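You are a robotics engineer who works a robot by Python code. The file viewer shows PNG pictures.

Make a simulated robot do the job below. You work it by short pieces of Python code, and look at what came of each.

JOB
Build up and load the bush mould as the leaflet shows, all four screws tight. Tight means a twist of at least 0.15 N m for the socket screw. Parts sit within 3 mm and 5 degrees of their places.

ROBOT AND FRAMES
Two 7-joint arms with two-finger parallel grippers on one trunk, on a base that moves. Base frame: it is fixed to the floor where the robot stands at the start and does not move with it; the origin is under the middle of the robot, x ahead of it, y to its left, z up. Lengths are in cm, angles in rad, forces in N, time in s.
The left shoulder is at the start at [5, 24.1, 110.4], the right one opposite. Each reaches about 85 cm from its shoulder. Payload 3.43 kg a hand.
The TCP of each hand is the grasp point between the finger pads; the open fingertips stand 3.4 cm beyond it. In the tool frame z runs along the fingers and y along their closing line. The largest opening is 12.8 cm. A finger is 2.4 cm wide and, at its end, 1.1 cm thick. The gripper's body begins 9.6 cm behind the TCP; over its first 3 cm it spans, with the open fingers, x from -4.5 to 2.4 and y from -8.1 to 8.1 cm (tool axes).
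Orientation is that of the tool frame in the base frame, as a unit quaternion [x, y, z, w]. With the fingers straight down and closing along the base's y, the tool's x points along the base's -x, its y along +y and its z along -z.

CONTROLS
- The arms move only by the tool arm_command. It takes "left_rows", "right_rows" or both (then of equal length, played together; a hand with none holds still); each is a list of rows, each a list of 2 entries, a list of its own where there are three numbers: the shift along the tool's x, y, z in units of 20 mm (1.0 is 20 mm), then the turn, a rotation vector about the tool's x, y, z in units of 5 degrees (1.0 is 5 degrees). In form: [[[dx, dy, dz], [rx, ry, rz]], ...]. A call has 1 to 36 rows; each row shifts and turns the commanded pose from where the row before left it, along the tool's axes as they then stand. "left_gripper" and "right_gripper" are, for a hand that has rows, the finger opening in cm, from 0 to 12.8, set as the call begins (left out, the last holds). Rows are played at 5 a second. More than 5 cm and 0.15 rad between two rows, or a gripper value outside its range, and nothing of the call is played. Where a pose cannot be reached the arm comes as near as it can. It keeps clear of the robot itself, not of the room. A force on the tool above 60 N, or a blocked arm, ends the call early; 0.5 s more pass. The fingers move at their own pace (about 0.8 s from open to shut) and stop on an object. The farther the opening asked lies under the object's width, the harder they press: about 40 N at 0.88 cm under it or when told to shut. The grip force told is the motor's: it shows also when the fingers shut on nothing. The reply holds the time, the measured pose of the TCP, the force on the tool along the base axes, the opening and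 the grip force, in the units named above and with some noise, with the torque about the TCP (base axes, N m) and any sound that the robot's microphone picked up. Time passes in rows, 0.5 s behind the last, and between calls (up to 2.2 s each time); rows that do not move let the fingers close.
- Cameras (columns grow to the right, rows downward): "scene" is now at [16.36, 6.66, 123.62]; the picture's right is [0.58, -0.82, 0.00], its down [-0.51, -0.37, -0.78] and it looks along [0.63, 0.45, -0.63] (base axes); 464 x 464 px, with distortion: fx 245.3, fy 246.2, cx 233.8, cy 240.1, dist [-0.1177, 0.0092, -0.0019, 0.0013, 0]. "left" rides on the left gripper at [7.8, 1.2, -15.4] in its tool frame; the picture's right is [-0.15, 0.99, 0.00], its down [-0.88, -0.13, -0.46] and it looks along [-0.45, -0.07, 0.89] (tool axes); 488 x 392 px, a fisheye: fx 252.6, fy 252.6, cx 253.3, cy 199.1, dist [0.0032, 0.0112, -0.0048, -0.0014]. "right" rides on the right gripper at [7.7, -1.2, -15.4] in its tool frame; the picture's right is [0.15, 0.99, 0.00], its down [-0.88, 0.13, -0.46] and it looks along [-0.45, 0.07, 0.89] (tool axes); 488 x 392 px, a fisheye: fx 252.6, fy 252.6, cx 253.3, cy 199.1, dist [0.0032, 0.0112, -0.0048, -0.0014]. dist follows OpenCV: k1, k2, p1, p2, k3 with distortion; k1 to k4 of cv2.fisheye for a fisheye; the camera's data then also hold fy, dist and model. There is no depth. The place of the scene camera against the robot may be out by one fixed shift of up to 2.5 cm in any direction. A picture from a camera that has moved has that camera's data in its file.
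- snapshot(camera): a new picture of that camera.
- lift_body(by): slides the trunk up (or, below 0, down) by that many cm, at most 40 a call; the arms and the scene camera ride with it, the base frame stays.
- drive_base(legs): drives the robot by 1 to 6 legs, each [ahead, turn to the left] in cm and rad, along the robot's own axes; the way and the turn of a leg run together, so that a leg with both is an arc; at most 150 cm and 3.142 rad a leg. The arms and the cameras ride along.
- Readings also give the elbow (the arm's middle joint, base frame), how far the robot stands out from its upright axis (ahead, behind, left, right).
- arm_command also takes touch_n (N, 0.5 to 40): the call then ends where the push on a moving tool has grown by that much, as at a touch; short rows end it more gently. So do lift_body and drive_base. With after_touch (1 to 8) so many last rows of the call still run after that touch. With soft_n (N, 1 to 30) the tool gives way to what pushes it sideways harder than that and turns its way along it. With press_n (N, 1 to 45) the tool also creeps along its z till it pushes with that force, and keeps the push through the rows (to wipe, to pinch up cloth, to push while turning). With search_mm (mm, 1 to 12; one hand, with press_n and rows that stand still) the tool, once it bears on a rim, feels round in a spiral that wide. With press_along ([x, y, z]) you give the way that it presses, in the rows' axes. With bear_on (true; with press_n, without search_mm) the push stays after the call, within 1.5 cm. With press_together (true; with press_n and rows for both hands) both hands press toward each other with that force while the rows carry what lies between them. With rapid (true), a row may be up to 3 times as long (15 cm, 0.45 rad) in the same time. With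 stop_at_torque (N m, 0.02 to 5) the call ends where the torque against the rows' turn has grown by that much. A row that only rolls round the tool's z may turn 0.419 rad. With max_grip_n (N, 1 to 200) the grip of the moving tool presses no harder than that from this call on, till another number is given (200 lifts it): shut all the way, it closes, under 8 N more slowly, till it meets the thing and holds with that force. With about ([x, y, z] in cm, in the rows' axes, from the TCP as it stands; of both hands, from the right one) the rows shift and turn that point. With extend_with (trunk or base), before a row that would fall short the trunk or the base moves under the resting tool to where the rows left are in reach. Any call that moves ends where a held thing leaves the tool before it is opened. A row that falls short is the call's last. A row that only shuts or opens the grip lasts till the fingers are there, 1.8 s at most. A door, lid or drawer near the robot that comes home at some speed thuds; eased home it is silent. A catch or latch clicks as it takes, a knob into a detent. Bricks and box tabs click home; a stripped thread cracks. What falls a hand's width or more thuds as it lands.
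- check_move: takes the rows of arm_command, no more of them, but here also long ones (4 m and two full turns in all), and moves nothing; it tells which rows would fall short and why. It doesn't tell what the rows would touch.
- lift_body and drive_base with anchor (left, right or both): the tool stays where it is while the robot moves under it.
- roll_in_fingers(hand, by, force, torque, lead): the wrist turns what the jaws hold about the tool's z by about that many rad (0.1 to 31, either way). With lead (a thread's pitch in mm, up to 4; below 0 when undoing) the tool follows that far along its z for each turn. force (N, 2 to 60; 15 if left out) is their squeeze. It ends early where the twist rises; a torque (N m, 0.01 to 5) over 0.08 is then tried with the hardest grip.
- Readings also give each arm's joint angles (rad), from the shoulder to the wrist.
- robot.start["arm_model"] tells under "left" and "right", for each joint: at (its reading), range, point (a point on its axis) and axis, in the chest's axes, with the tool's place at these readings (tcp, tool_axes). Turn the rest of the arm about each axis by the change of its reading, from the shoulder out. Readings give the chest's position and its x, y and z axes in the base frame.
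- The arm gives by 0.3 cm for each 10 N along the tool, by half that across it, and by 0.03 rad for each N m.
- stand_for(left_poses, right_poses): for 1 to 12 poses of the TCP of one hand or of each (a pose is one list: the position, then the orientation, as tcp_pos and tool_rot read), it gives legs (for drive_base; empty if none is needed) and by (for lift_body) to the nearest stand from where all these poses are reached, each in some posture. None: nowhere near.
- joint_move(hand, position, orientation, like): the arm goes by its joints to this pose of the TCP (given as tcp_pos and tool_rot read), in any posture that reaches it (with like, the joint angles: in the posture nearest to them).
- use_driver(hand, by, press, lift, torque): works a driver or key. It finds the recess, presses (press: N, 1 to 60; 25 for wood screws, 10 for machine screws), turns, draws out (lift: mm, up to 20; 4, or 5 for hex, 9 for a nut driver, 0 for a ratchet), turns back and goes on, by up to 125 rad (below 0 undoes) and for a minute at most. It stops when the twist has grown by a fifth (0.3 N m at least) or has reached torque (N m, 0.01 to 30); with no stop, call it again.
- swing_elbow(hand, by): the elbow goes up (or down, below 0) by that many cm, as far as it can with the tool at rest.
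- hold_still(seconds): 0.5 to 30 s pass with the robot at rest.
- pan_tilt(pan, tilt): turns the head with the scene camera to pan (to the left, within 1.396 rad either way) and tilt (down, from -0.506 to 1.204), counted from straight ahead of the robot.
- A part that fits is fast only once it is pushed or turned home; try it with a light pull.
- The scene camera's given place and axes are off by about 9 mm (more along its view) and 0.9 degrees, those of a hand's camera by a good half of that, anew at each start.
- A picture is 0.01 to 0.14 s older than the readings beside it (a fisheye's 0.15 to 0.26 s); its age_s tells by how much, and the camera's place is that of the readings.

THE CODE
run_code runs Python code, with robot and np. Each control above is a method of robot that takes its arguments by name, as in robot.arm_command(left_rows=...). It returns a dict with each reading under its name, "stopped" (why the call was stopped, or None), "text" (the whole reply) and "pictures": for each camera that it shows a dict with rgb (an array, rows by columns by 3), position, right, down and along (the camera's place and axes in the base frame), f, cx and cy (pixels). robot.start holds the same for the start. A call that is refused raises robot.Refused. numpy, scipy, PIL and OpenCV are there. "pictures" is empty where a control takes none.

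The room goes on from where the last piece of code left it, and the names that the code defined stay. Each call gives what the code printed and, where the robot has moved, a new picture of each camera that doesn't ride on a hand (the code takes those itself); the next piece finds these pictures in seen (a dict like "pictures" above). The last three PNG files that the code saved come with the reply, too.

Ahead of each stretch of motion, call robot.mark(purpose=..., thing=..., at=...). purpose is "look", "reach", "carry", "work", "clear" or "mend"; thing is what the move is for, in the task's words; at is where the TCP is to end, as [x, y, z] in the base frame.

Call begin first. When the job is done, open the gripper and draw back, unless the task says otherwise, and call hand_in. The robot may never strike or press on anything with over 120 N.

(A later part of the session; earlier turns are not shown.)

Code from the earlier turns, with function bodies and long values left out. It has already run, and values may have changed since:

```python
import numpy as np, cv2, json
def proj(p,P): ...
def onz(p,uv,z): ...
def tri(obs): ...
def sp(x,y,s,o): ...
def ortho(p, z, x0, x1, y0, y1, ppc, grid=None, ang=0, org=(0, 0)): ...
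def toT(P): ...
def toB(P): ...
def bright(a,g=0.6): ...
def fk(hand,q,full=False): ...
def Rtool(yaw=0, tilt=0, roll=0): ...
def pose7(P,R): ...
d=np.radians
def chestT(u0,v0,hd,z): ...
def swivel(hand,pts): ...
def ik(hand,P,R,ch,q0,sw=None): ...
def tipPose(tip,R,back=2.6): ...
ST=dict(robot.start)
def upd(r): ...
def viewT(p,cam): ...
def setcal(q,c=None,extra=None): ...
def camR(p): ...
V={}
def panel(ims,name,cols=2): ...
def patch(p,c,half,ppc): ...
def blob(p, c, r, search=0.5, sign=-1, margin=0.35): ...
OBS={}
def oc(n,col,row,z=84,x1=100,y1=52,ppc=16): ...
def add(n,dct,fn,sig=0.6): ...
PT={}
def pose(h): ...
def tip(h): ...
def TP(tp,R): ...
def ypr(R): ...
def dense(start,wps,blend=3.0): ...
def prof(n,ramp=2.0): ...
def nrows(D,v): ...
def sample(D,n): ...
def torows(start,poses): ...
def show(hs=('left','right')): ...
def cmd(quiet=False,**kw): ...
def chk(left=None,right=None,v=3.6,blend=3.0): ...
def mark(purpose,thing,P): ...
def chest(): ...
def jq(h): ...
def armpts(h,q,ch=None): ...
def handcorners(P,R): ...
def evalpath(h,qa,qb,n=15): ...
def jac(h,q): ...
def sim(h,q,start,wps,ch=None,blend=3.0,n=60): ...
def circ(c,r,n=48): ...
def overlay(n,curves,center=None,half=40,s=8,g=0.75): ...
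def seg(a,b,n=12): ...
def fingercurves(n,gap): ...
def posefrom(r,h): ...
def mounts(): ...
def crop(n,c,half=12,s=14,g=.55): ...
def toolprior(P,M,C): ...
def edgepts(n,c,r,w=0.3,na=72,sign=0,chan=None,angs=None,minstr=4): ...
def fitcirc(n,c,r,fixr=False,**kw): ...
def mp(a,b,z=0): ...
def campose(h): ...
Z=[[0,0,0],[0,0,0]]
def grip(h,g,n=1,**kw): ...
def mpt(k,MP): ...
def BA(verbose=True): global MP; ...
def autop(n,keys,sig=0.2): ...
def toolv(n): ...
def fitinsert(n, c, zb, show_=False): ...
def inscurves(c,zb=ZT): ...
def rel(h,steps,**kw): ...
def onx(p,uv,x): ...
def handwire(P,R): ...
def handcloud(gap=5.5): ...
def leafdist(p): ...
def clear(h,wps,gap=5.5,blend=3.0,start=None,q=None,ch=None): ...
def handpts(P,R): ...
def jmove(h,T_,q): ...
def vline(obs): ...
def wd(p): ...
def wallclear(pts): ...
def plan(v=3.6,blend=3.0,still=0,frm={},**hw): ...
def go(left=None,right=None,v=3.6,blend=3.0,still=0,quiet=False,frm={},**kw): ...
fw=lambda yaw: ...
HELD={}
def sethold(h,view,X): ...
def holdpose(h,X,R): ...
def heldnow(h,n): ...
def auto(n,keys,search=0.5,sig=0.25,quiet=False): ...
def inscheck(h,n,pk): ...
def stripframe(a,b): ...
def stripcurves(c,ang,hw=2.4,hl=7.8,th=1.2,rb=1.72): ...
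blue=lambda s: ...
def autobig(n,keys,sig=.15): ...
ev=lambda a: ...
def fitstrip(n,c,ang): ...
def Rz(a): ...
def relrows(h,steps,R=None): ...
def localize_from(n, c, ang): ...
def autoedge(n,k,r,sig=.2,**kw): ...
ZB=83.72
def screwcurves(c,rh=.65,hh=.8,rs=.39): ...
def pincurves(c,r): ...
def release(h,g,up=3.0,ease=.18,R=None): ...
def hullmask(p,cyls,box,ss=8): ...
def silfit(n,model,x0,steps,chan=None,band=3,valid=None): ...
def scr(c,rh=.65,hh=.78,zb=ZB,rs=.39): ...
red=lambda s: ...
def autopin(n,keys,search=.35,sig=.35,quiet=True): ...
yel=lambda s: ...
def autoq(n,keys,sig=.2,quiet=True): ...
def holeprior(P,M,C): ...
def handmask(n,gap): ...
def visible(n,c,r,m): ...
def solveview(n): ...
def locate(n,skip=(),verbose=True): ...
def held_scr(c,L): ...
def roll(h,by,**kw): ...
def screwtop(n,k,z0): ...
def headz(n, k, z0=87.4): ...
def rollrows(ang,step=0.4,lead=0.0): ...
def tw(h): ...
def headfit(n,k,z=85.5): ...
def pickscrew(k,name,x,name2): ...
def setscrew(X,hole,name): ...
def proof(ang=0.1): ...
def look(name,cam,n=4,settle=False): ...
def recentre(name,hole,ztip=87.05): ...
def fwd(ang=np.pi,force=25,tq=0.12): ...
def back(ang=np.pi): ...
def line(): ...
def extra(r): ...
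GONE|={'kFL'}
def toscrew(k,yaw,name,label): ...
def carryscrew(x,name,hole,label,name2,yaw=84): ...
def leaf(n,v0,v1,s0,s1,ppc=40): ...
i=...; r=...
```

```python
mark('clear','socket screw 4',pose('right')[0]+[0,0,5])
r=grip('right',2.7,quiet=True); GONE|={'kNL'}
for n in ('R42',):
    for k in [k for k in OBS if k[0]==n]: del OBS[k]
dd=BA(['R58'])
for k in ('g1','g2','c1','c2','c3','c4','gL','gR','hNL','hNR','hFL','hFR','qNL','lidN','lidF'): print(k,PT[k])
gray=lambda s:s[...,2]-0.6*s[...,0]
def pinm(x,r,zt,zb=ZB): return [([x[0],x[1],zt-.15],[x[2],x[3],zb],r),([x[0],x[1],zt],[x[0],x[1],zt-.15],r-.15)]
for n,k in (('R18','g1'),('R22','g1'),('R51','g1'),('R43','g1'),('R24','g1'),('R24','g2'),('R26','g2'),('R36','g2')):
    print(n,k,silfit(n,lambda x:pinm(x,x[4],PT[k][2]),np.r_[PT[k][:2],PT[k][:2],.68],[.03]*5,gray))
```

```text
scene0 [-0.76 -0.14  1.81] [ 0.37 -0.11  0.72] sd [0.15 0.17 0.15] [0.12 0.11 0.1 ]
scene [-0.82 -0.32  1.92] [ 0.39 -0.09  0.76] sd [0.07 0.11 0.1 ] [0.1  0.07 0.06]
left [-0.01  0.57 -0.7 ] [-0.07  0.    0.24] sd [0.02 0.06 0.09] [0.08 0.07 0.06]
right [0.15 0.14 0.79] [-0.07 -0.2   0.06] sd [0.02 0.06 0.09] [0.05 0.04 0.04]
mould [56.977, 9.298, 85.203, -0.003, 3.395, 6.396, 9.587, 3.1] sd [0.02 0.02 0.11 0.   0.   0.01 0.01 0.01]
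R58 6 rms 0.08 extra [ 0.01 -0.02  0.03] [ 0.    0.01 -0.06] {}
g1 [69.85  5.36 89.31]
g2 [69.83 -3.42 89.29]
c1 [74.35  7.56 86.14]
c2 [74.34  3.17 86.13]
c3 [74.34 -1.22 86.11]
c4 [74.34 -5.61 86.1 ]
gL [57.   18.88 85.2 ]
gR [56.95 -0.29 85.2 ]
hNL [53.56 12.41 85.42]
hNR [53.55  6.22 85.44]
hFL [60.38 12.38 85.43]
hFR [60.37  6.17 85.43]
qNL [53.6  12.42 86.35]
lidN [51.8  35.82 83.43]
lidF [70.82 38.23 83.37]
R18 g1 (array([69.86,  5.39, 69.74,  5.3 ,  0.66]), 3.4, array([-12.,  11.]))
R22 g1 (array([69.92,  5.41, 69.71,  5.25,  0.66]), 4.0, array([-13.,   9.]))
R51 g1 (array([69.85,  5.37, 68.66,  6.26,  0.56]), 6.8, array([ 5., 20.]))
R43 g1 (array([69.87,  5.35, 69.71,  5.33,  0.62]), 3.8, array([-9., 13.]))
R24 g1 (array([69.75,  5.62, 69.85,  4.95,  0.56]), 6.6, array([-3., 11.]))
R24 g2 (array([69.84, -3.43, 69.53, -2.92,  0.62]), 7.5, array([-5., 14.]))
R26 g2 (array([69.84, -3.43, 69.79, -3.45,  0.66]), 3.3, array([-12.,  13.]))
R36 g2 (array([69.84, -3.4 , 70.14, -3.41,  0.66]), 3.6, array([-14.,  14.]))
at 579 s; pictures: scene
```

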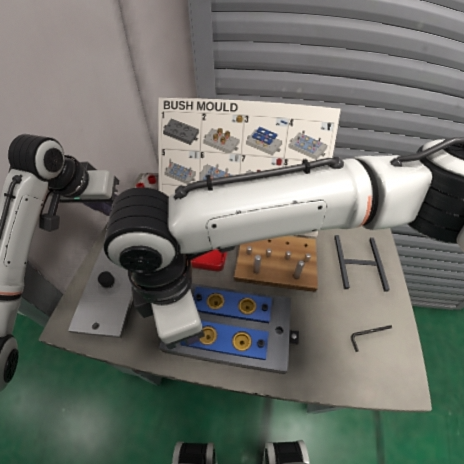

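```python
def topfit(n,k):
    q=dict(V[n]); q['f32']=np.repeat(V[n]['f32'][...,2:3],3,2)
    uv,i=blob(q,PT[k],.53 if k[0]=='g' else .45,search=.35,sign=1,margin=.2); return i['xy'],i
def topin(k,yaw,name,label,zh,ztravel=92.3,**kw):
    Rs=Rtool(d(yaw),0); s=PT[k]; t0=tip('right'); R0_=pose('right')[1]
    wr=[TP([t0[0],t0[1],ztravel],R0_),TP([s[0],s[1],ztravel],Rs),TP([s[0],s[1],zh],Rs)]
    clear('right',wr,2.7)
    mark('reach',label,TP([s[0],s[1],zh-1.2],Rs)[0])
    go(right=wr,v=3.6,blend=2.6,**kw)
    look(name,'right',settle=True); locate(name,skip=(k,))
    x,i=topfit(name,k); print('pin',x,PT[k],i); return x
x=topin('g1',55,'R59','guide pin 1',89.0,92.6)
panel([overlay('R59',[circ(np.r_[x,89.3],.53,24),circ(np.r_[x,83.75],.68,24)],half=35,s=8,g=.8),V['R59']['rgb']],'a.png')
```

```text
right leaflet 12.4 wall 28.9 arm axis to wall 34.3 ikerr 0.00 q [ 1.46  0.31 -1.57  1.53  1.47 -1.54  0.45] elbow [ 62.97 -23.89 117.28] low elbow 116.1
right tip [69.83  5.2  88.97] ypr [54.87  0.25 -0.05] F [-0.59  0.13  0.2 ] M [0.02 0.01 0.  ] gap 2.66 grip 0.1 elbow [ 63.   -23.95 117.24] q [ 1.44  0.31 -1.56  1.54  1.45 -1.53  0.45]
t 582.2 chest [ 22.94   1.05 121.33] stopped None
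R59 marks ['lidN', 'gL', 'gR', 'qNL', 'qNR', 'qFL', 'qFR', 'c3', 'c4', 'g2'] rms 0.11 extra [-0.02  0.04 -0.03] tip [69.77  5.39 88.88] ypr [55.    0.36  0.13]
pin [69.85  5.38] [69.85  5.36 89.31] {'xy': array([69.85,  5.38]), 'r': np.float64(0.5507646748098141), 'con': np.float64(40.14560733503177), 'rms': np.float64(8.355095304636592)}
at 583 s; pictures: scene, a.png
```

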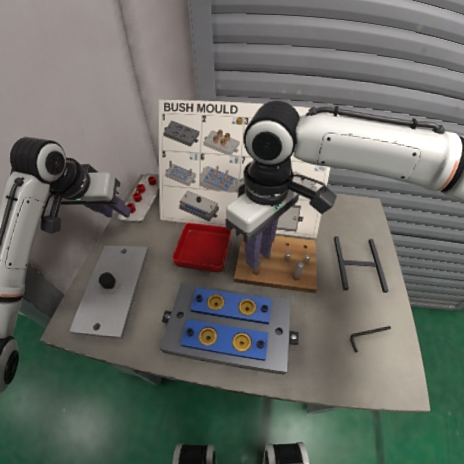

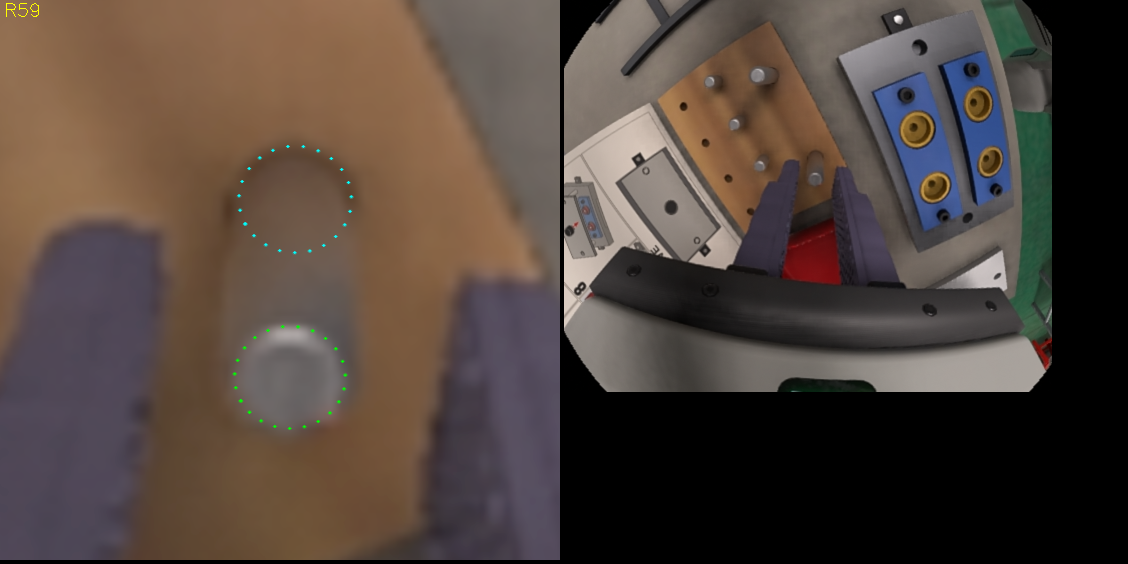

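```python
def pickpin(k,name,x,name2,depth,force=25,gr=(1.1,1.5)):
    P,R=toolv(name); tp=P+3.4*R[:,2]; dx=np.r_[x,PT[k][2]-depth]-tp
    rel('right',[[dx[0]*.6,dx[1]*.6,dx[2]*.3],[dx[0]*.4,dx[1]*.4,dx[2]*.45],[0,0,dx[2]*.25]],quiet=True)
    grip('right',0,3,max_grip_n=force)
    look(name2,'right'); locate(name2,skip=(k,)); x2,i=topfit(name2,k); sethold('right',name2,np.r_[x2,PT[k][2]]); print('held at',HELD['right'],i)
    assert gr[0]<ST['right_finger_gap']<gr[1]
    GONE.add(k); return x2
def carrypin(x,name,t,ztravel,zhover,label,name2,yaw,vias=()):
    Rg=toolv(name)[1]; Rp=Rz(d(yaw-ypr(Rg)[0]))@Rg
    wr=[holdpose('right',[x[0],x[1],ztravel],Rg),holdpose('right',[t[0],t[1],ztravel],Rp),holdpose('right',[t[0],t[1],zhover],Rp)]
    clear('right',wr,1.4,blend=2.0)
    mark('carry',label,holdpose('right',[t[0],t[1],zhover-2.5],Rp)[0])
    go(right=wr,v=3.0,frm={'right':name},blend=2.0)
    look(name2,'right',settle=True); locate(name2); X=heldnow('right',name2); print('top',X,'hole',t,'corr',(t-X)[:2]); return X
x2=pickpin('g1','R59',x,'R60',1.7)
X=carrypin(x2,'R60',PT['gL'],95.6,92.9,'guide pin 1 to the left hole','R61',70)
def pinaxis(n): return toolv(n)[1]@HELD['rightR']@np.array([0,0,-1.])
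panel([overlay('R61',[circ(X,.53,24),circ(X+L*pinaxis('R61'),.68,24),circ(PT['gL'],.71,24)],half=35,s=9,g=.7) for L in (6.4,7.0)],'a.png')
```

```text
right tip [69.83  5.27 87.7 ] ypr [54.96  0.25 -0.05] F [-0.22  0.52 -0.3 ] M [ 0.03 -0.01  0.01] gap 1.31 grip 24.3 elbow [ 62.83 -23.89 116.73] q [ 1.42  0.31 -1.57  1.53  1.43 -1.51  0.44]
t 584.9 chest [ 22.94   1.05 121.33] stopped None
R60 marks ['gL', 'gR', 'qNL', 'qNR', 'qFL', 'qFR', 'c2', 'c3', 'c4', 'g2'] rms 0.11 extra [0.1  0.04 0.04] tip [69.83  5.41 87.64] ypr [55.02  0.3   0.17]
held at [ 0.25 -0.02  1.73] {'xy': array([69.69,  5.18]), 'r': np.float64(0.31800000000000006), 'con': np.float64(12.262549316235395), 'rms': np.float64(7.75855048274295)}
right leaflet 12.4 wall 26.1 arm axis to wall 31.0 ikerr 0.00 q [ 1.47 -0.12 -1.57  1.47  1.47 -1.57  0.55] elbow [ 61.   -10.84 118.32] low elbow 116.8
right tip [57.19 19.   91.15] ypr [69.64  0.16  0.16] F [ 0.76 -0.52 -1.  ] M [-0.01 -0.01  0.  ] gap 1.31 grip 23.6 elbow [ 60.8  -11.12 118.  ] q [ 1.46 -0.12 -1.54  1.46  1.46 -1.59  0.54]
t 587.8 chest [ 22.88   0.98 120.83] stopped None
R61 marks ['gL', 'qNL', 'qFL', 'qFR', 'c1'] rms 0.12 extra [-0.05  0.05 -0.09] tip [57.15 19.14 91.2 ] ypr [69.81  0.15  0.23]
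top [57.08 18.89 92.87] hole [57.   18.88 85.2 ] corr [-0.08 -0.01]
at 588 s; pictures: scene, a.png
```

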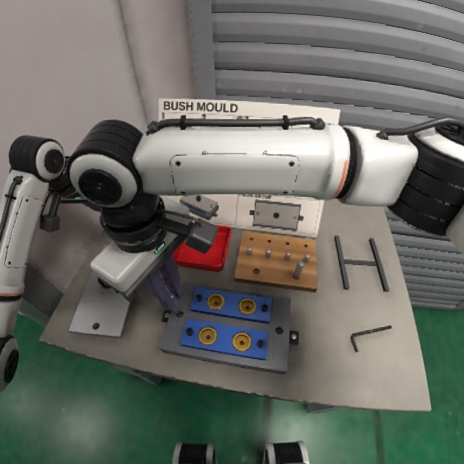

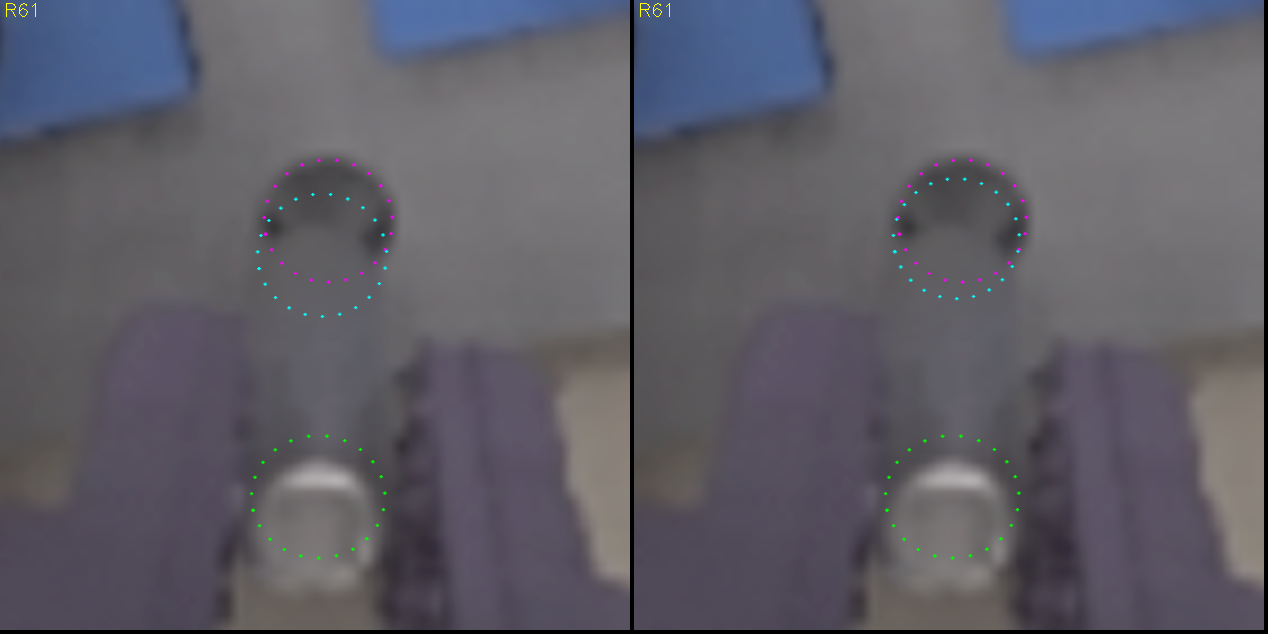

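```python
import inspect
sethold('right','R60',[69.85,5.38,89.31])
print(HELD['right'])
print(heldnow('right','R61'))
print(tip('right'), ypr(pose('right')[1]) if isinstance(pose('right'),tuple) else pose('right'))
```

```text
[ 0.   -0.03  1.73]
[57.18 19.12 92.87]
[57.19 18.99 91.15] [69.64  0.16  0.16]
at 588 s; pictures: none, as the robot has not moved
```

```python
X=heldnow('right','R61'); ax=pinaxis('R61'); print(X,ax)
c=[circ(PT['gL'],.71),circ(X,.53),circ(X+ax*6.5,.66),circ(X+ax*5.6,.66)]
a=overlay('R61',c,center=X+ax*4,half=60,s=7)
b=overlay('R61',[circ(PT['gL'],.71,8)],center=X+ax*4,half=60,s=7)
panel([a,b],'o.png')
```

```text
[57.18 19.12 92.87] [-0. -0. -1.]
at 588 s; pictures: o.png
```

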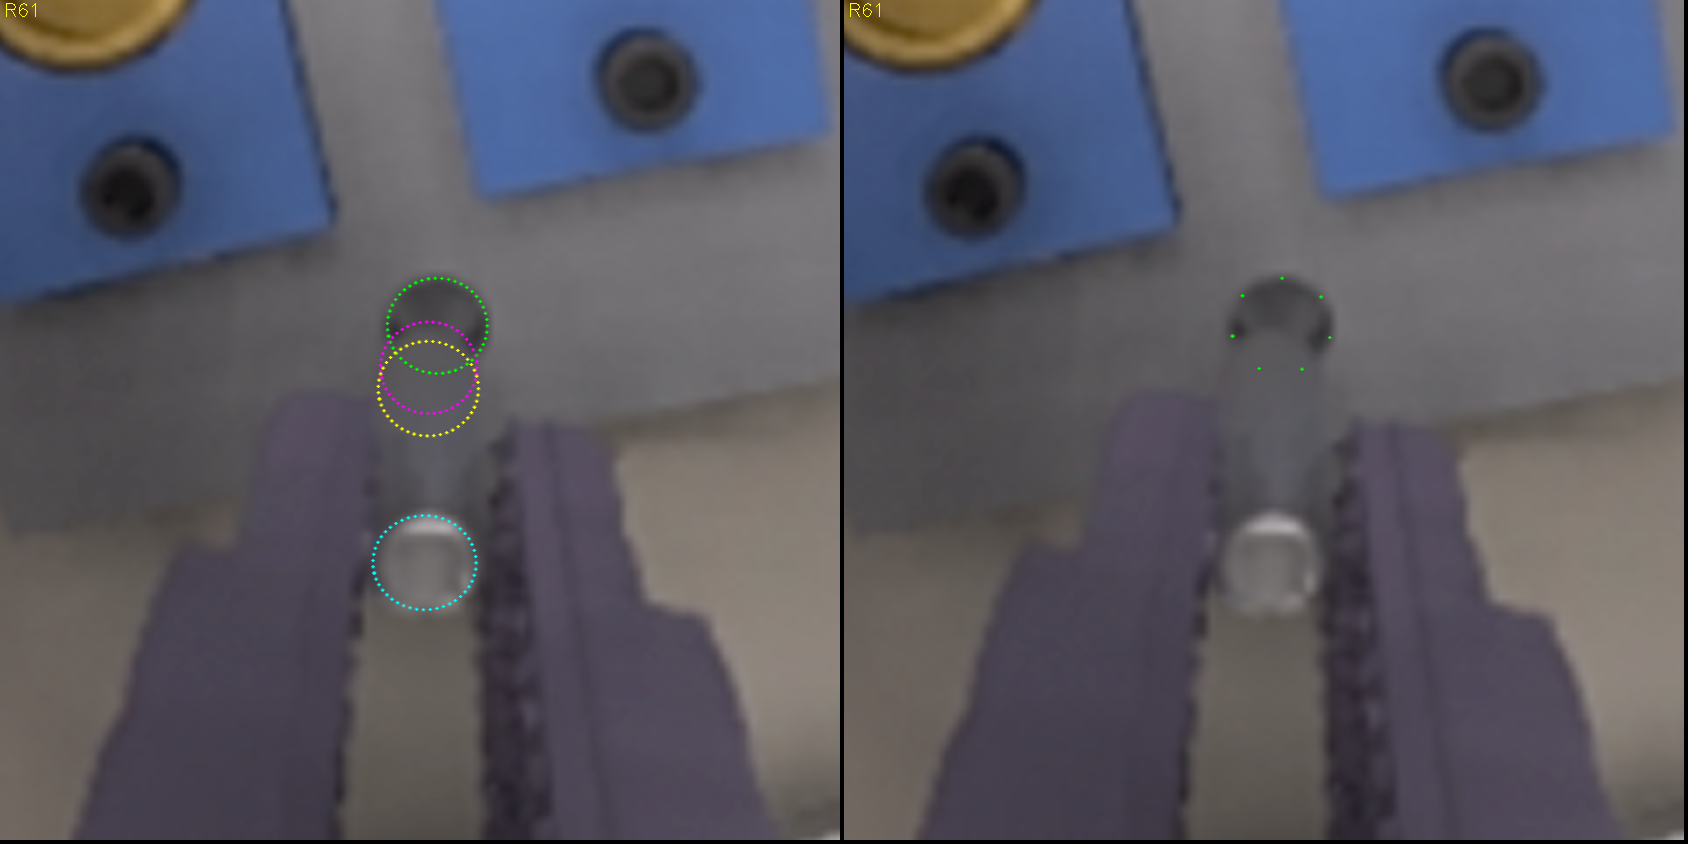

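```python
dx=(PT['gL']-X)[:2]
rel('right',[[dx[0]*.7,dx[1]*.7,-.2],[dx[0]*.3,dx[1]*.3,-.35]],quiet=True)
look('R62','right',settle=True); locate('R62',skip=('gL',)); X=heldnow('right','R62'); ax=pinaxis('R62'); print(X,ax,(PT['gL']-X)[:2])
c=[circ(PT['gL'],.71),circ(X,.53),circ(X+ax*6.5,.66)]
a=overlay('R62',c,center=X+ax*4,half=50,s=8)
b=overlay('R62',[circ(PT['gL'],.71,8)],center=X+ax*4,half=50,s=8)
panel([a,b],'o.png')
```

```text
R62 marks ['qNL', 'qFL', 'qFR', 'c1', 'c2'] rms 0.06 extra [ 0.02 -0.04  0.01] tip [56.96 18.87 90.69] ypr [69.81  0.15  0.3 ]
[57.   18.85 92.36] [-0. -0. -1.] [0.   0.04]
at 590 s; pictures: scene, o.png
```

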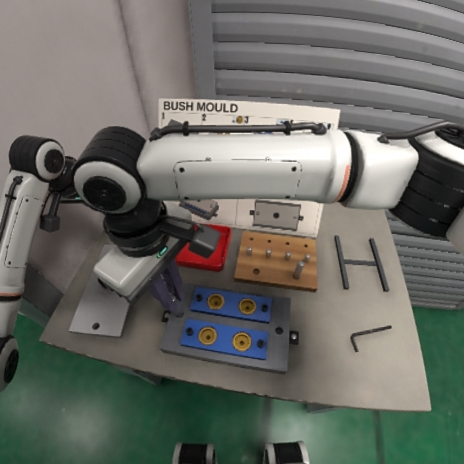

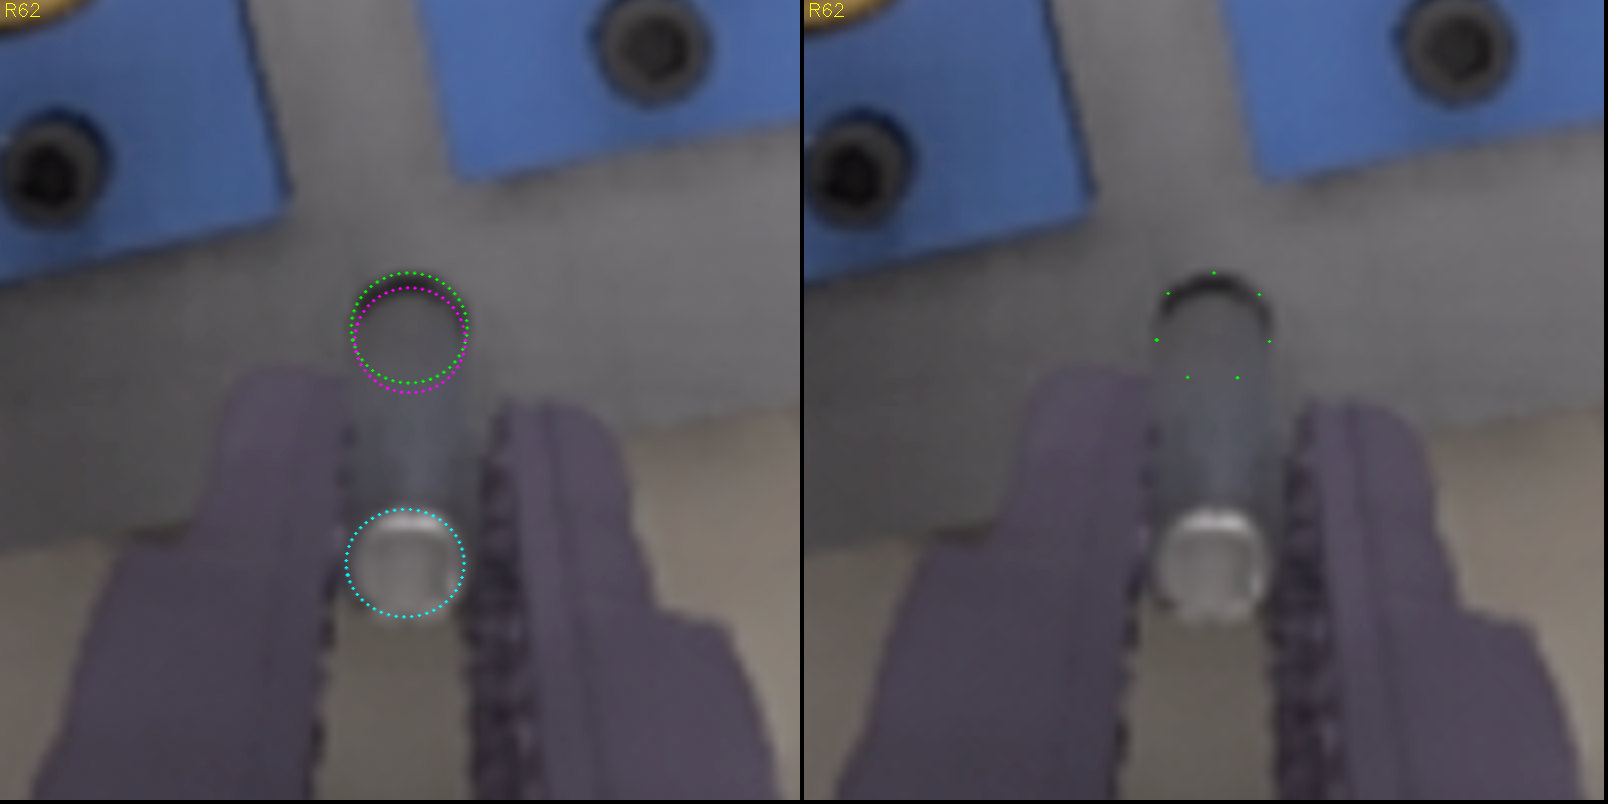

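```python
t0=tip('right')
r=rel('right',[[0,0.01,-.3],[0,0.01,-.3],[0,0,-.25],[0,0,-.25]]+[[0,0,-.35]]*7,touch_n=6)
print(r['stopped'], tip('right')-t0)
look('R63','right',settle=True); locate('R63',skip=('gL',)); X=heldnow('right','R63'); print(X); show(['right'])
a=overlay('R63',[circ(PT['gL'],.71,12),circ(X,.53,12)],center=X+ax*3,half=60,s=6)
panel([a],'o.png',1)
```

```text
right tip [57.01 18.91 88.3 ] ypr [69.64  0.16  0.16] F [0.65 0.28 0.2 ] M [-0.01 -0.01 -0.01] gap 1.31 grip 23.5 elbow [ 60.88 -11.25 115.87] q [ 1.41 -0.12 -1.58  1.46  1.42 -1.55  0.54]
t 592.1 chest [ 22.87   0.97 120.82] stopped stopped in row 10 (right hand): the force on the tool changed by as much as was asked; the commanded pose now lies on the row's line, as far along as the tool got
   >> stopped in row 10 (right hand): the force on the tool changed by as much as was asked; the commanded pose now lies on the row's line, as far along as the tool got
stopped in row 10 (right hand): the force on the tool changed by as much as was asked; the commanded pose now lies on the row's line, as far along as the tool got [ 0.09  0.08 -2.54]
R63 marks ['qNL', 'qFL', 'qFR', 'c1', 'c2'] rms 0.06 extra [ 0.05  0.01 -0.07] tip [56.97 18.95 88.28] ypr [69.84  0.15  0.28]
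[57.01 18.93 89.95]
right tip [57.01 18.91 88.3 ] ypr [69.64  0.16  0.16] F [-0.19  0.08  1.2 ] M [ 0.01 -0.    0.02] gap 1.31 grip 23.2 elbow [ 60.88 -11.25 115.87] q [ 1.41 -0.12 -1.58  1.46  1.42 -1.55  0.54]
t 592.6 chest [ 22.87   0.98 120.83] stopped None
at 593 s; pictures: scene, o.png
```

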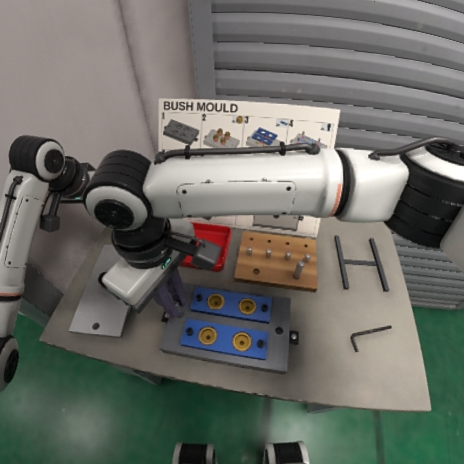

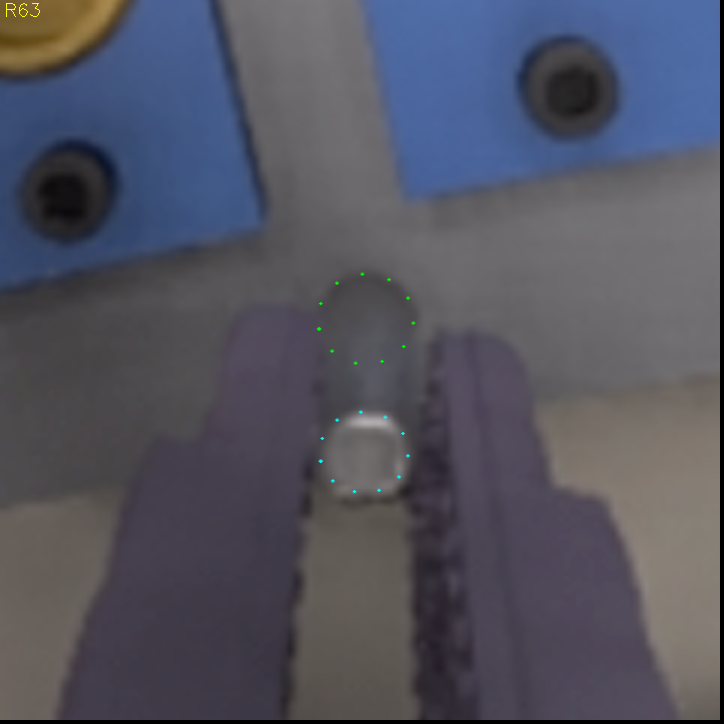

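```python
mark('work','guide pin',pose('right')[0])
t0=tip('right')
r=cmd(right_rows=[Z]*4,press_n=14)
print(tip('right')-t0)
look('R64','right'); locate('R64',skip=('gL',)); X=heldnow('right','R64'); print(X)
```

```text
right tip [57.06 19.   88.36] ypr [69.64  0.24  0.08] F [-0.36 -1.15 13.  ] M [-0.06 -0.05  0.  ] gap 1.31 grip 23.6 elbow [ 60.96 -10.96 115.84] q [ 1.41 -0.12 -1.58  1.46  1.41 -1.55  0.54]
t 593.6 chest [ 23.     1.06 121.06] stopped None
[0.05 0.08 0.06]
R64 marks ['qNL', 'qFL', 'qFR', 'c1', 'c2'] rms 0.12 extra [-0.03  0.01 -0.07] tip [57.   19.   88.26] ypr [69.82  0.28  0.15]
[57.03 18.98 89.93]
at 594 s; pictures: scene
```

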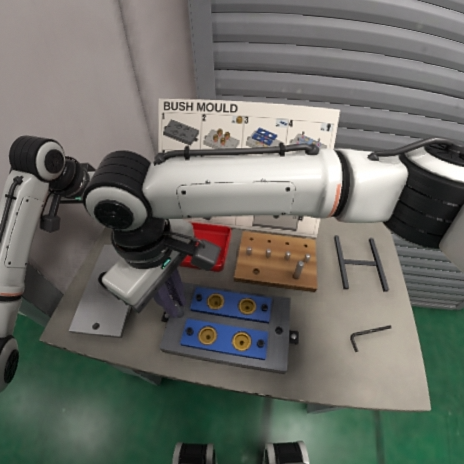

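```python
PT['G1']=np.array([57.0,18.88,89.94]); GONE.add('gL')
mark('clear','guide pin',pose('right')[0]+[0,0,3])
release('right',2.7,up=2.6,ease=.35)
print(tip('right'))
x=topin('g2',62,'R65','guide pin',88.7,ztravel=92.3)
a=overlay('R65',[circ(np.r_[x,PT['g2'][2]],.53,16)],center=PT['g2'],half=60,s=6)
panel([a,bright(V['R65']['rgb'],.8)],'o.png')
```

```text
[57.08 18.97 90.6 ]
right leaflet 12.3 wall 26.3 arm axis to wall 31.2 ikerr 0.00 q [ 1.4   0.58 -1.52  1.75  1.43 -1.55  0.26] elbow [ 61.11 -32.19 116.55] low elbow 116.8
right tip [69.86 -3.42 88.78] ypr [62.1  -0.33  0.15] F [ 0.28 -0.11  0.8 ] M [-0.01 -0.01  0.  ] gap 2.7 grip 0.1 elbow [ 60.89 -32.27 116.49] q [ 1.41  0.57 -1.52  1.74  1.43 -1.56  0.26]
t 597.7 chest [ 22.99   0.99 121.04] stopped None
R65 marks ['gR', 'qNL', 'qNR', 'qFL', 'qFR', 'c1'] rms 0.08 extra [ 0.07 -0.07 -0.01] tip [69.75 -3.36 88.69] ypr [62.14 -0.33  0.04]
pin [69.81 -3.41] [69.83 -3.42 89.29] {'xy': array([69.81, -3.41]), 'r': np.float64(0.5588923820525782), 'con': np.float64(46.15267102982457), 'rms': np.float64(10.64843941352517)}
at 598 s; pictures: scene, o.png
```

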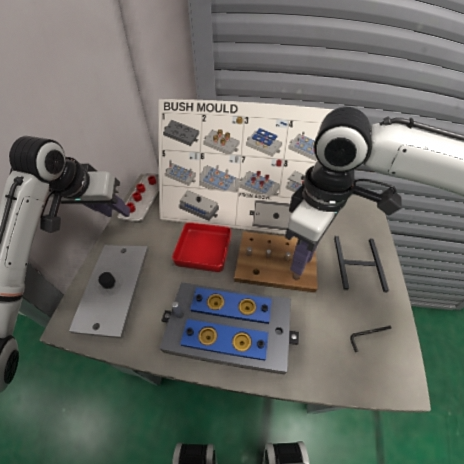

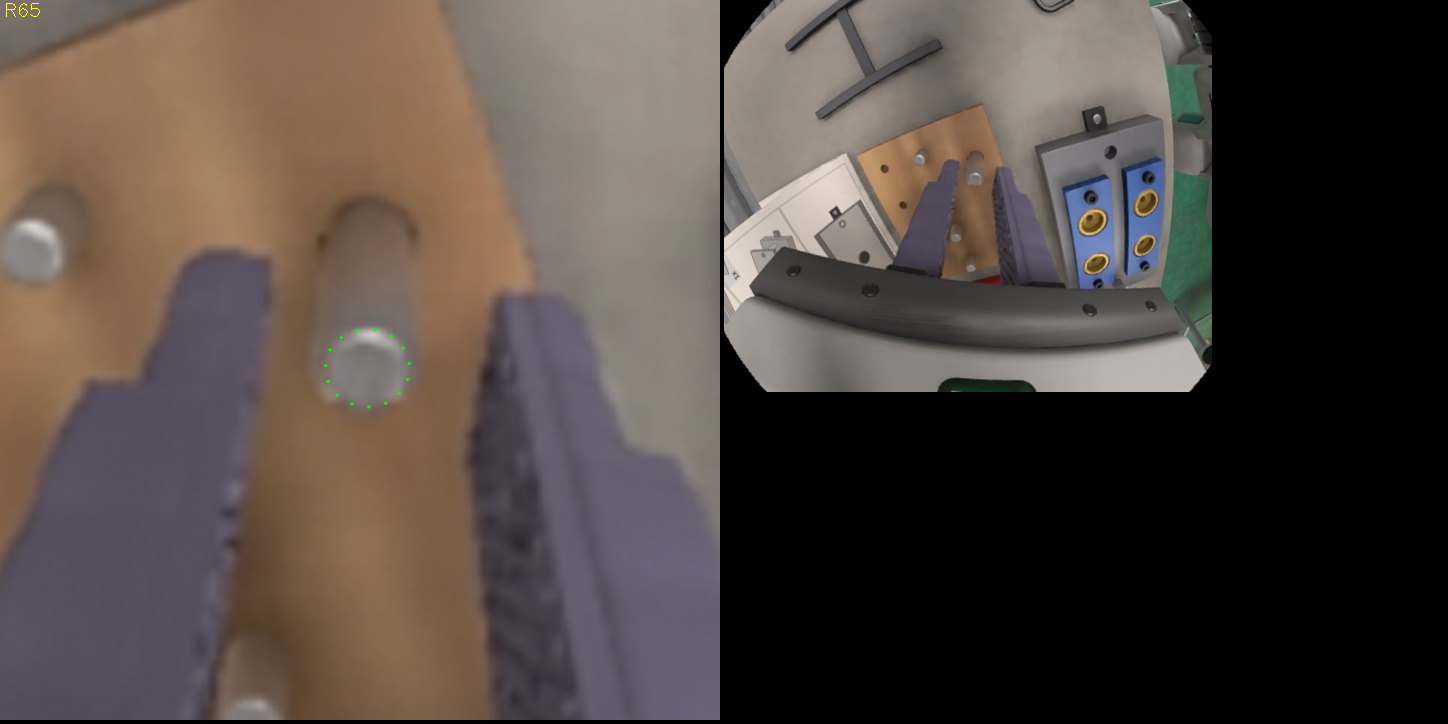

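```python
def pickpin(k,name,x,name2,depth,force=25,gr=(1.1,1.5)):
    P,R=toolv(name); tp=P+3.4*R[:,2]; dx=np.r_[x,PT[k][2]-depth]-tp
    rel('right',[[dx[0]*.6,dx[1]*.6,dx[2]*.3],[dx[0]*.4,dx[1]*.4,dx[2]*.45],[0,0,dx[2]*.25]],quiet=True)
    grip('right',0,3,max_grip_n=force)
    look(name2,'right'); locate(name2,skip=(k,)); sethold('right',name2,np.r_[x,PT[k][2]]); print('held at',HELD['right'])
    assert gr[0]<ST['right_finger_gap']<gr[1]
    GONE.add(k); return x
x=pickpin('g2','R65',x,'R66',1.7)
HELD['right'][1]=-0.03
X=carrypin(x,'R66',PT['gR'],93.4,92.7,'guide pin','R67',62)
ax=pinaxis('R67')
a=overlay('R67',[circ(PT['gR'],.71),circ(X,.53),circ(X+ax*6.5,.66)],center=X+ax*4,half=50,s=8)
b=overlay('R67',[circ(PT['gR'],.71,8)],center=X+ax*4,half=50,s=8)
panel([a,b],'o.png')
```

```text
right tip [69.96 -3.48 87.81] ypr [62.26 -0.32 -0.02] F [-0.09  0.04  0.  ] M [0.   0.03 0.03] gap 1.3 grip 23.6 elbow [ 61.3  -32.08 115.95] q [ 1.39  0.57 -1.53  1.73  1.41 -1.54  0.25]
t 600.8 chest [ 22.99   0.99 121.04] stopped None
R66 marks ['gR', 'qNL', 'qNR', 'qFL', 'qFR', 'c4'] rms 0.08 extra [0.05 0.09 0.11] tip [69.88 -3.41 87.6 ] ypr [62.24 -0.39  0.03]
held at [0.05 0.07 1.71]
right leaflet 12.3 wall 44.9 arm axis to wall 50.1 ikerr 0.00 q [ 1.41  0.49 -1.52  2.12  1.45 -1.63  0.72] elbow [ 61.89 -29.74 116.72] low elbow 116.2
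right tip [56.85 -0.39 91.15] ypr [62.1  -0.32 -0.02] F [-0.24  0.74 -1.2 ] M [-0.03 -0.02  0.01] gap 1.29 grip 23.7 elbow [ 61.79 -29.53 116.39] q [ 1.43  0.5  -1.51  2.13  1.47 -1.64  0.72]
t 603.0 chest [ 22.97   0.95 120.21] stopped None
R67 marks None rms -1.00 extra [0. 0. 0.] tip [56.65 -0.16 91.01] ypr [62.25 -0.38  0.11]
top [56.66 -0.2  92.7 ] hole [56.95 -0.29 85.2 ] corr [ 0.29 -0.08]
at 604 s; pictures: scene, o.png
```

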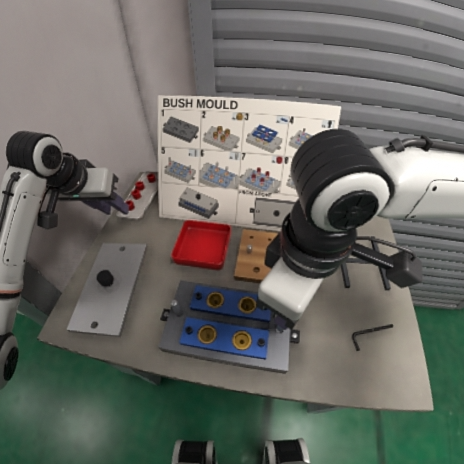

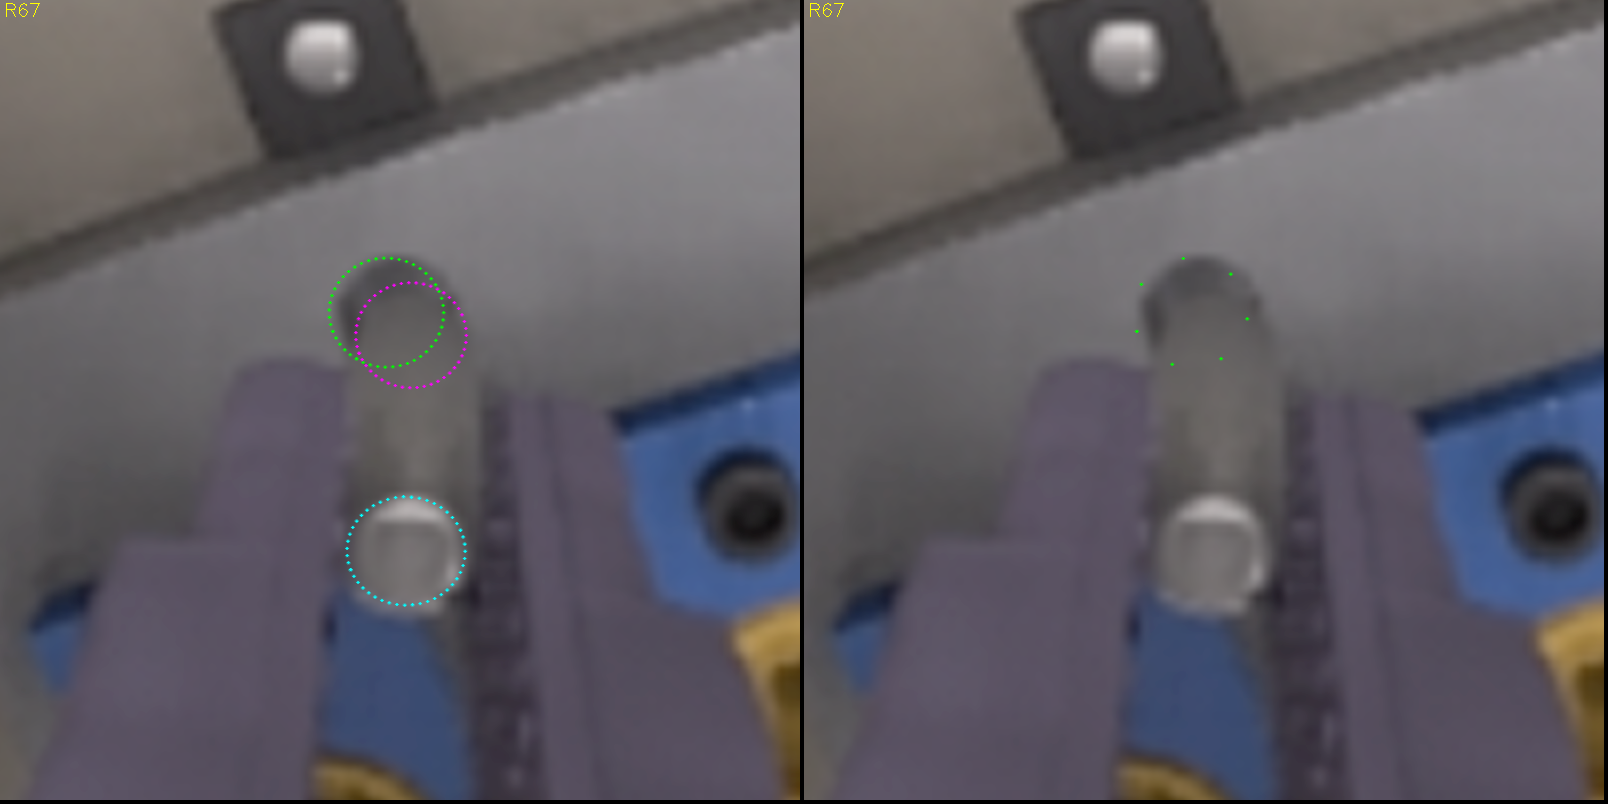

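```python
def unzoom(n,center,half,s,xy):
    c=proj(V[n],center)[0]; x0,y0=int(c[0]-half),int(c[1]-half)
    return np.array([(xy[0]-(s-1)/2)/s+x0,(xy[1]-(s-1)/2)/s+y0])
uv=unzoom('R67',X+ax*4,50,8,(398,312))
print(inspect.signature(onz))
H=np.array(onz(V['R67'],uv,85.2)).ravel(); print(H)
dx=(H-X)[:2]; print(dx)
rel('right',[[dx[0]*.7,dx[1]*.7,-.15],[dx[0]*.3,dx[1]*.3,-.25]],quiet=True)
look('R68','right',settle=True); X=heldnow('right','R68'); ax=pinaxis('R68'); print(X,ax,(H-X)[:2])
a=overlay('R68',[circ(H,.71),circ(X,.53),circ(X+ax*6.5,.66)],center=X+ax*4,half=50,s=8)
b=overlay('R68',[circ(H,.71,8)],center=X+ax*4,half=50,s=8)
panel([a,b],'o.png')
```

```text
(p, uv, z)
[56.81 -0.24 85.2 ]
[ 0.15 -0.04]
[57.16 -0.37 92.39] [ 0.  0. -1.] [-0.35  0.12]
at 605 s; pictures: scene, o.png
```

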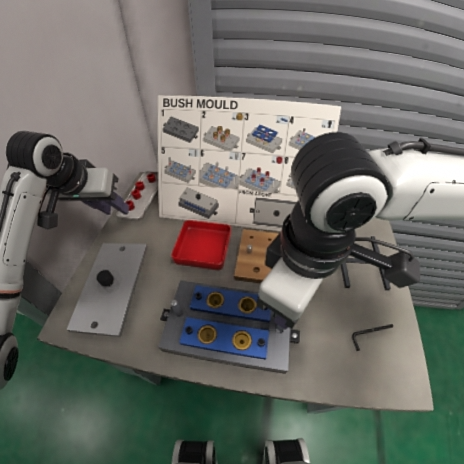

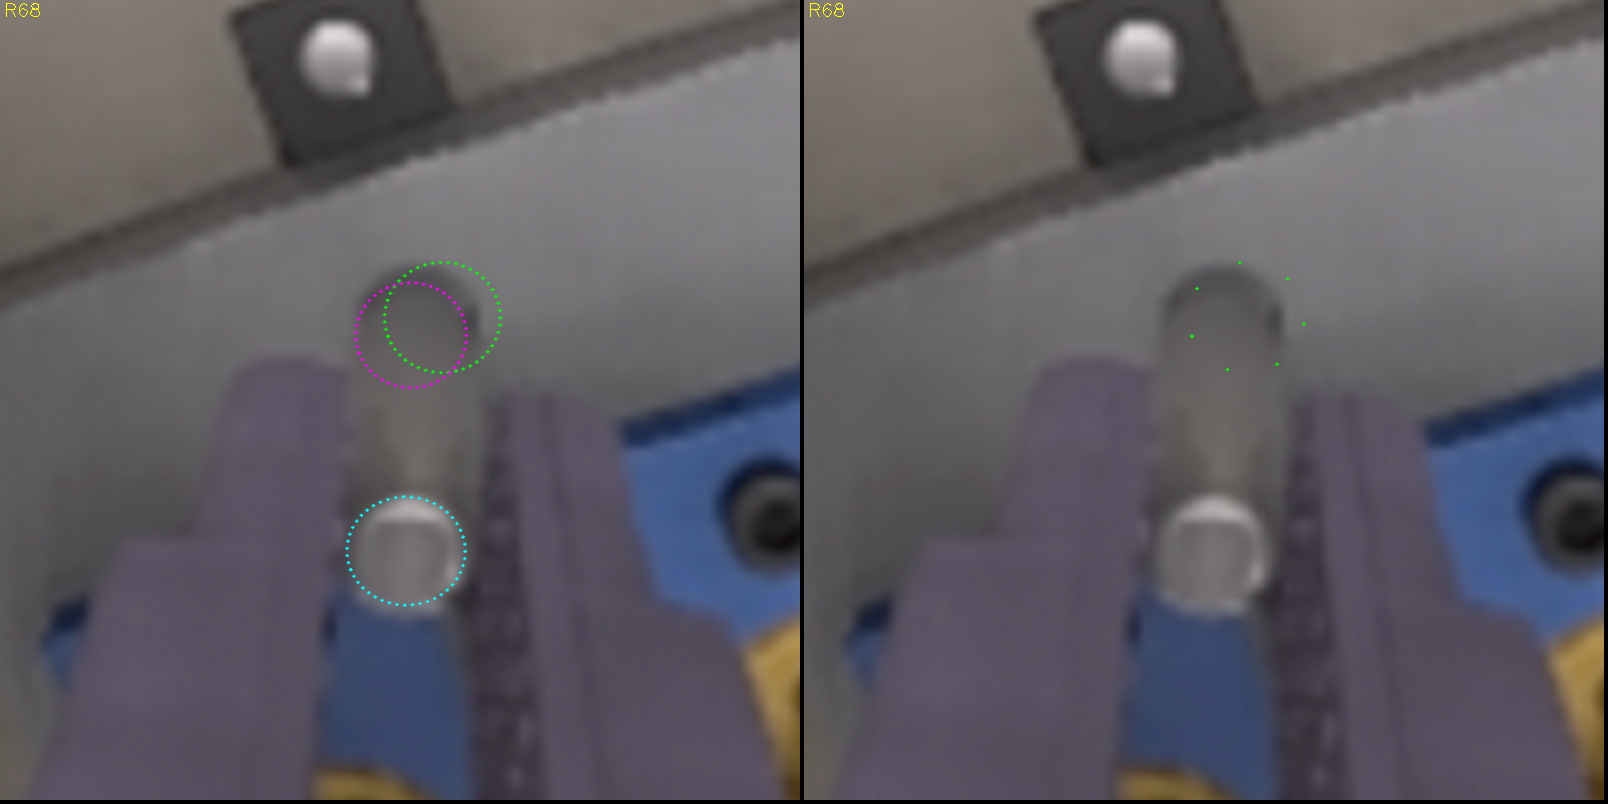

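```python
t0=tip('right'); Rr=pose('right')[1]; e=Rr[:,1]*0.03
r=rel('right',[[e[0],e[1],-.3],[0,0,-.3],[0,0,-.25],[0,0,-.25]]+[[0,0,-.35]]*6,touch_n=7)
print(tip('right')-t0)
look('R69','right',settle=True); X=heldnow('right','R69'); print(X); show(['right'])
a=overlay('R69',[circ(X,.53,12)],center=X+ax*3,half=60,s=6)
panel([a],'o.png',1)
```

```text
right tip [56.98 -0.5  88.3 ] ypr [62.26 -0.32 -0.02] F [ 0.54 -0.    1.2 ] M [ 0.05  0.02 -0.03] gap 1.29 grip 23.1 elbow [ 61.61 -29.82 114.9 ] q [ 1.38  0.5  -1.55  2.12  1.4  -1.6   0.7 ]
t 607.2 chest [ 22.95   0.95 120.2 ] stopped stopped in row 10 (right hand): the force on the tool changed by as much as was asked; the commanded pose now lies on the row's line, as far along as the tool got
   >> stopped in row 10 (right hand): the force on the tool changed by as much as was asked; the commanded pose now lies on the row's line, as far along as the tool got
[ 0.03 -0.08 -2.4 ]
[57.03 -0.27 89.93]
right tip [56.98 -0.5  88.3 ] ypr [62.26 -0.32 -0.02] F [ 0.07 -0.35  0.5 ] M [-0.02  0.01 -0.05] gap 1.29 grip 23.1 elbow [ 61.61 -29.82 114.9 ] q [ 1.38  0.5  -1.55  2.12  1.4  -1.6   0.7 ]
t 607.7 chest [ 22.96   0.96 120.21] stopped None
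at 608 s; pictures: scene, o.png
```

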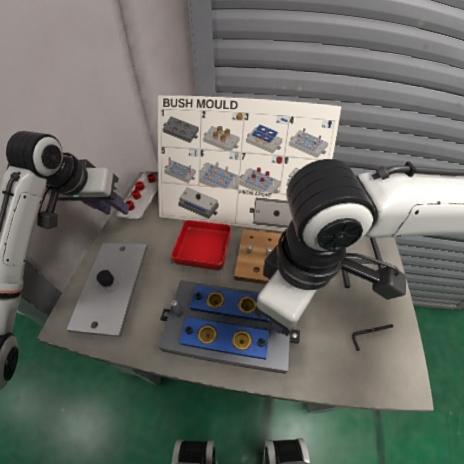

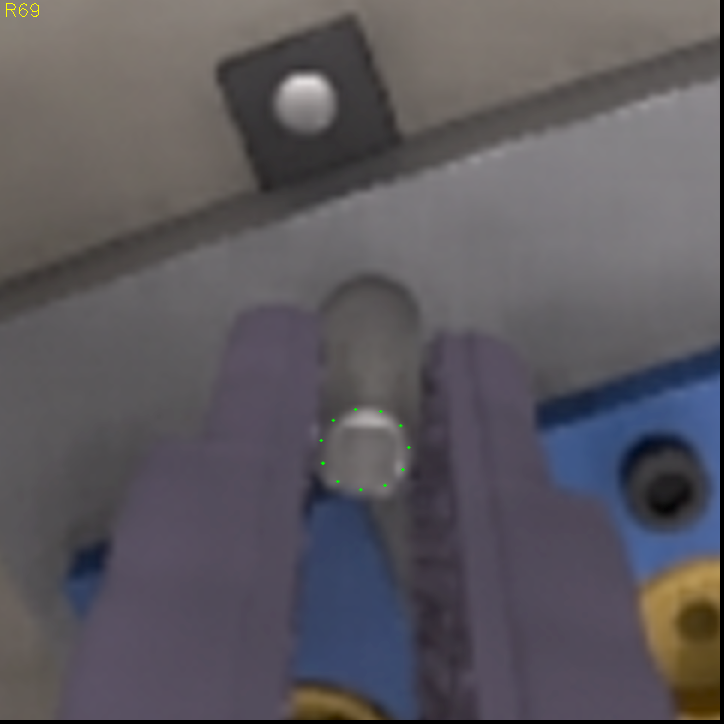

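```python
PT['G2']=np.array([56.95,-0.29,89.93]); GONE.add('gR')
mark('clear','guide pin',pose('right')[0]+[0,0,3])
release('right',2.5,up=2.4,ease=.05)
print(tip('right'))
def topin(k,yaw,name,label,zh,ztravel=92.3,z2=None,**kw):
    Rs=Rtool(d(yaw),0); s=PT[k]; t0=tip('right'); R0_=pose('right')[1]
    wr=[TP([t0[0],t0[1],ztravel],R0_),TP([s[0],s[1],z2 or ztravel],Rs),TP([s[0],s[1],zh],Rs)]
    clear('right',wr,2.7)
    mark('reach',label,TP([s[0],s[1],zh-.7],Rs)[0])
    go(right=wr,v=3.6,blend=2.2,**kw)
    look(name,'right',settle=True); locate(name,skip=(k,))
    x,i=topfit(name,k); print('pin',x,PT[k],i); return x
x=topin('c1',62,'R70','core pin',85.9,ztravel=91.8,z2=89.5)
a=overlay('R70',[circ(np.r_[x,PT['c1'][2]],.45,16)],center=PT['c1'],half=50,s=7)
panel([a,bright(V['R70']['rgb'],.8)],'o.png')
```

```text
[57.1  -0.42 90.68]
right leaflet 7.0 wall 37.2 arm axis to wall 42.4 ikerr 0.00 q [ 1.39  0.18 -1.54  1.24  1.41 -1.52  0.15] elbow [ 62.66 -20.08 114.85] low elbow 115.1
right tip [74.38  7.69 86.09] ypr [62.1  0.   0. ] F [-0.23 -0.56 -0.5 ] M [-0.   -0.03  0.  ] gap 2.45 grip 0.1 elbow [ 62.75 -20.02 114.68] q [ 1.39  0.18 -1.53  1.24  1.4  -1.52  0.15]
t 611.9 chest [ 22.94   1.05 120.44] stopped None
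R70 marks ['qNL', 'qNR', 'qFL', 'qFR', 'c2', 'c3'] rms 0.17 extra [ 0.06 -0.1  -0.02] tip [74.36  7.69 85.9 ] ypr [62.23  0.27  0.03]
pin [74.4   7.57] [74.35  7.56 86.14] {'xy': array([74.4 ,  7.57]), 'r': np.float64(0.5403422214948455), 'con': np.float64(43.92025688390113), 'rms': np.float64(7.900374028356333)}
at 612 s; pictures: scene, o.png
```

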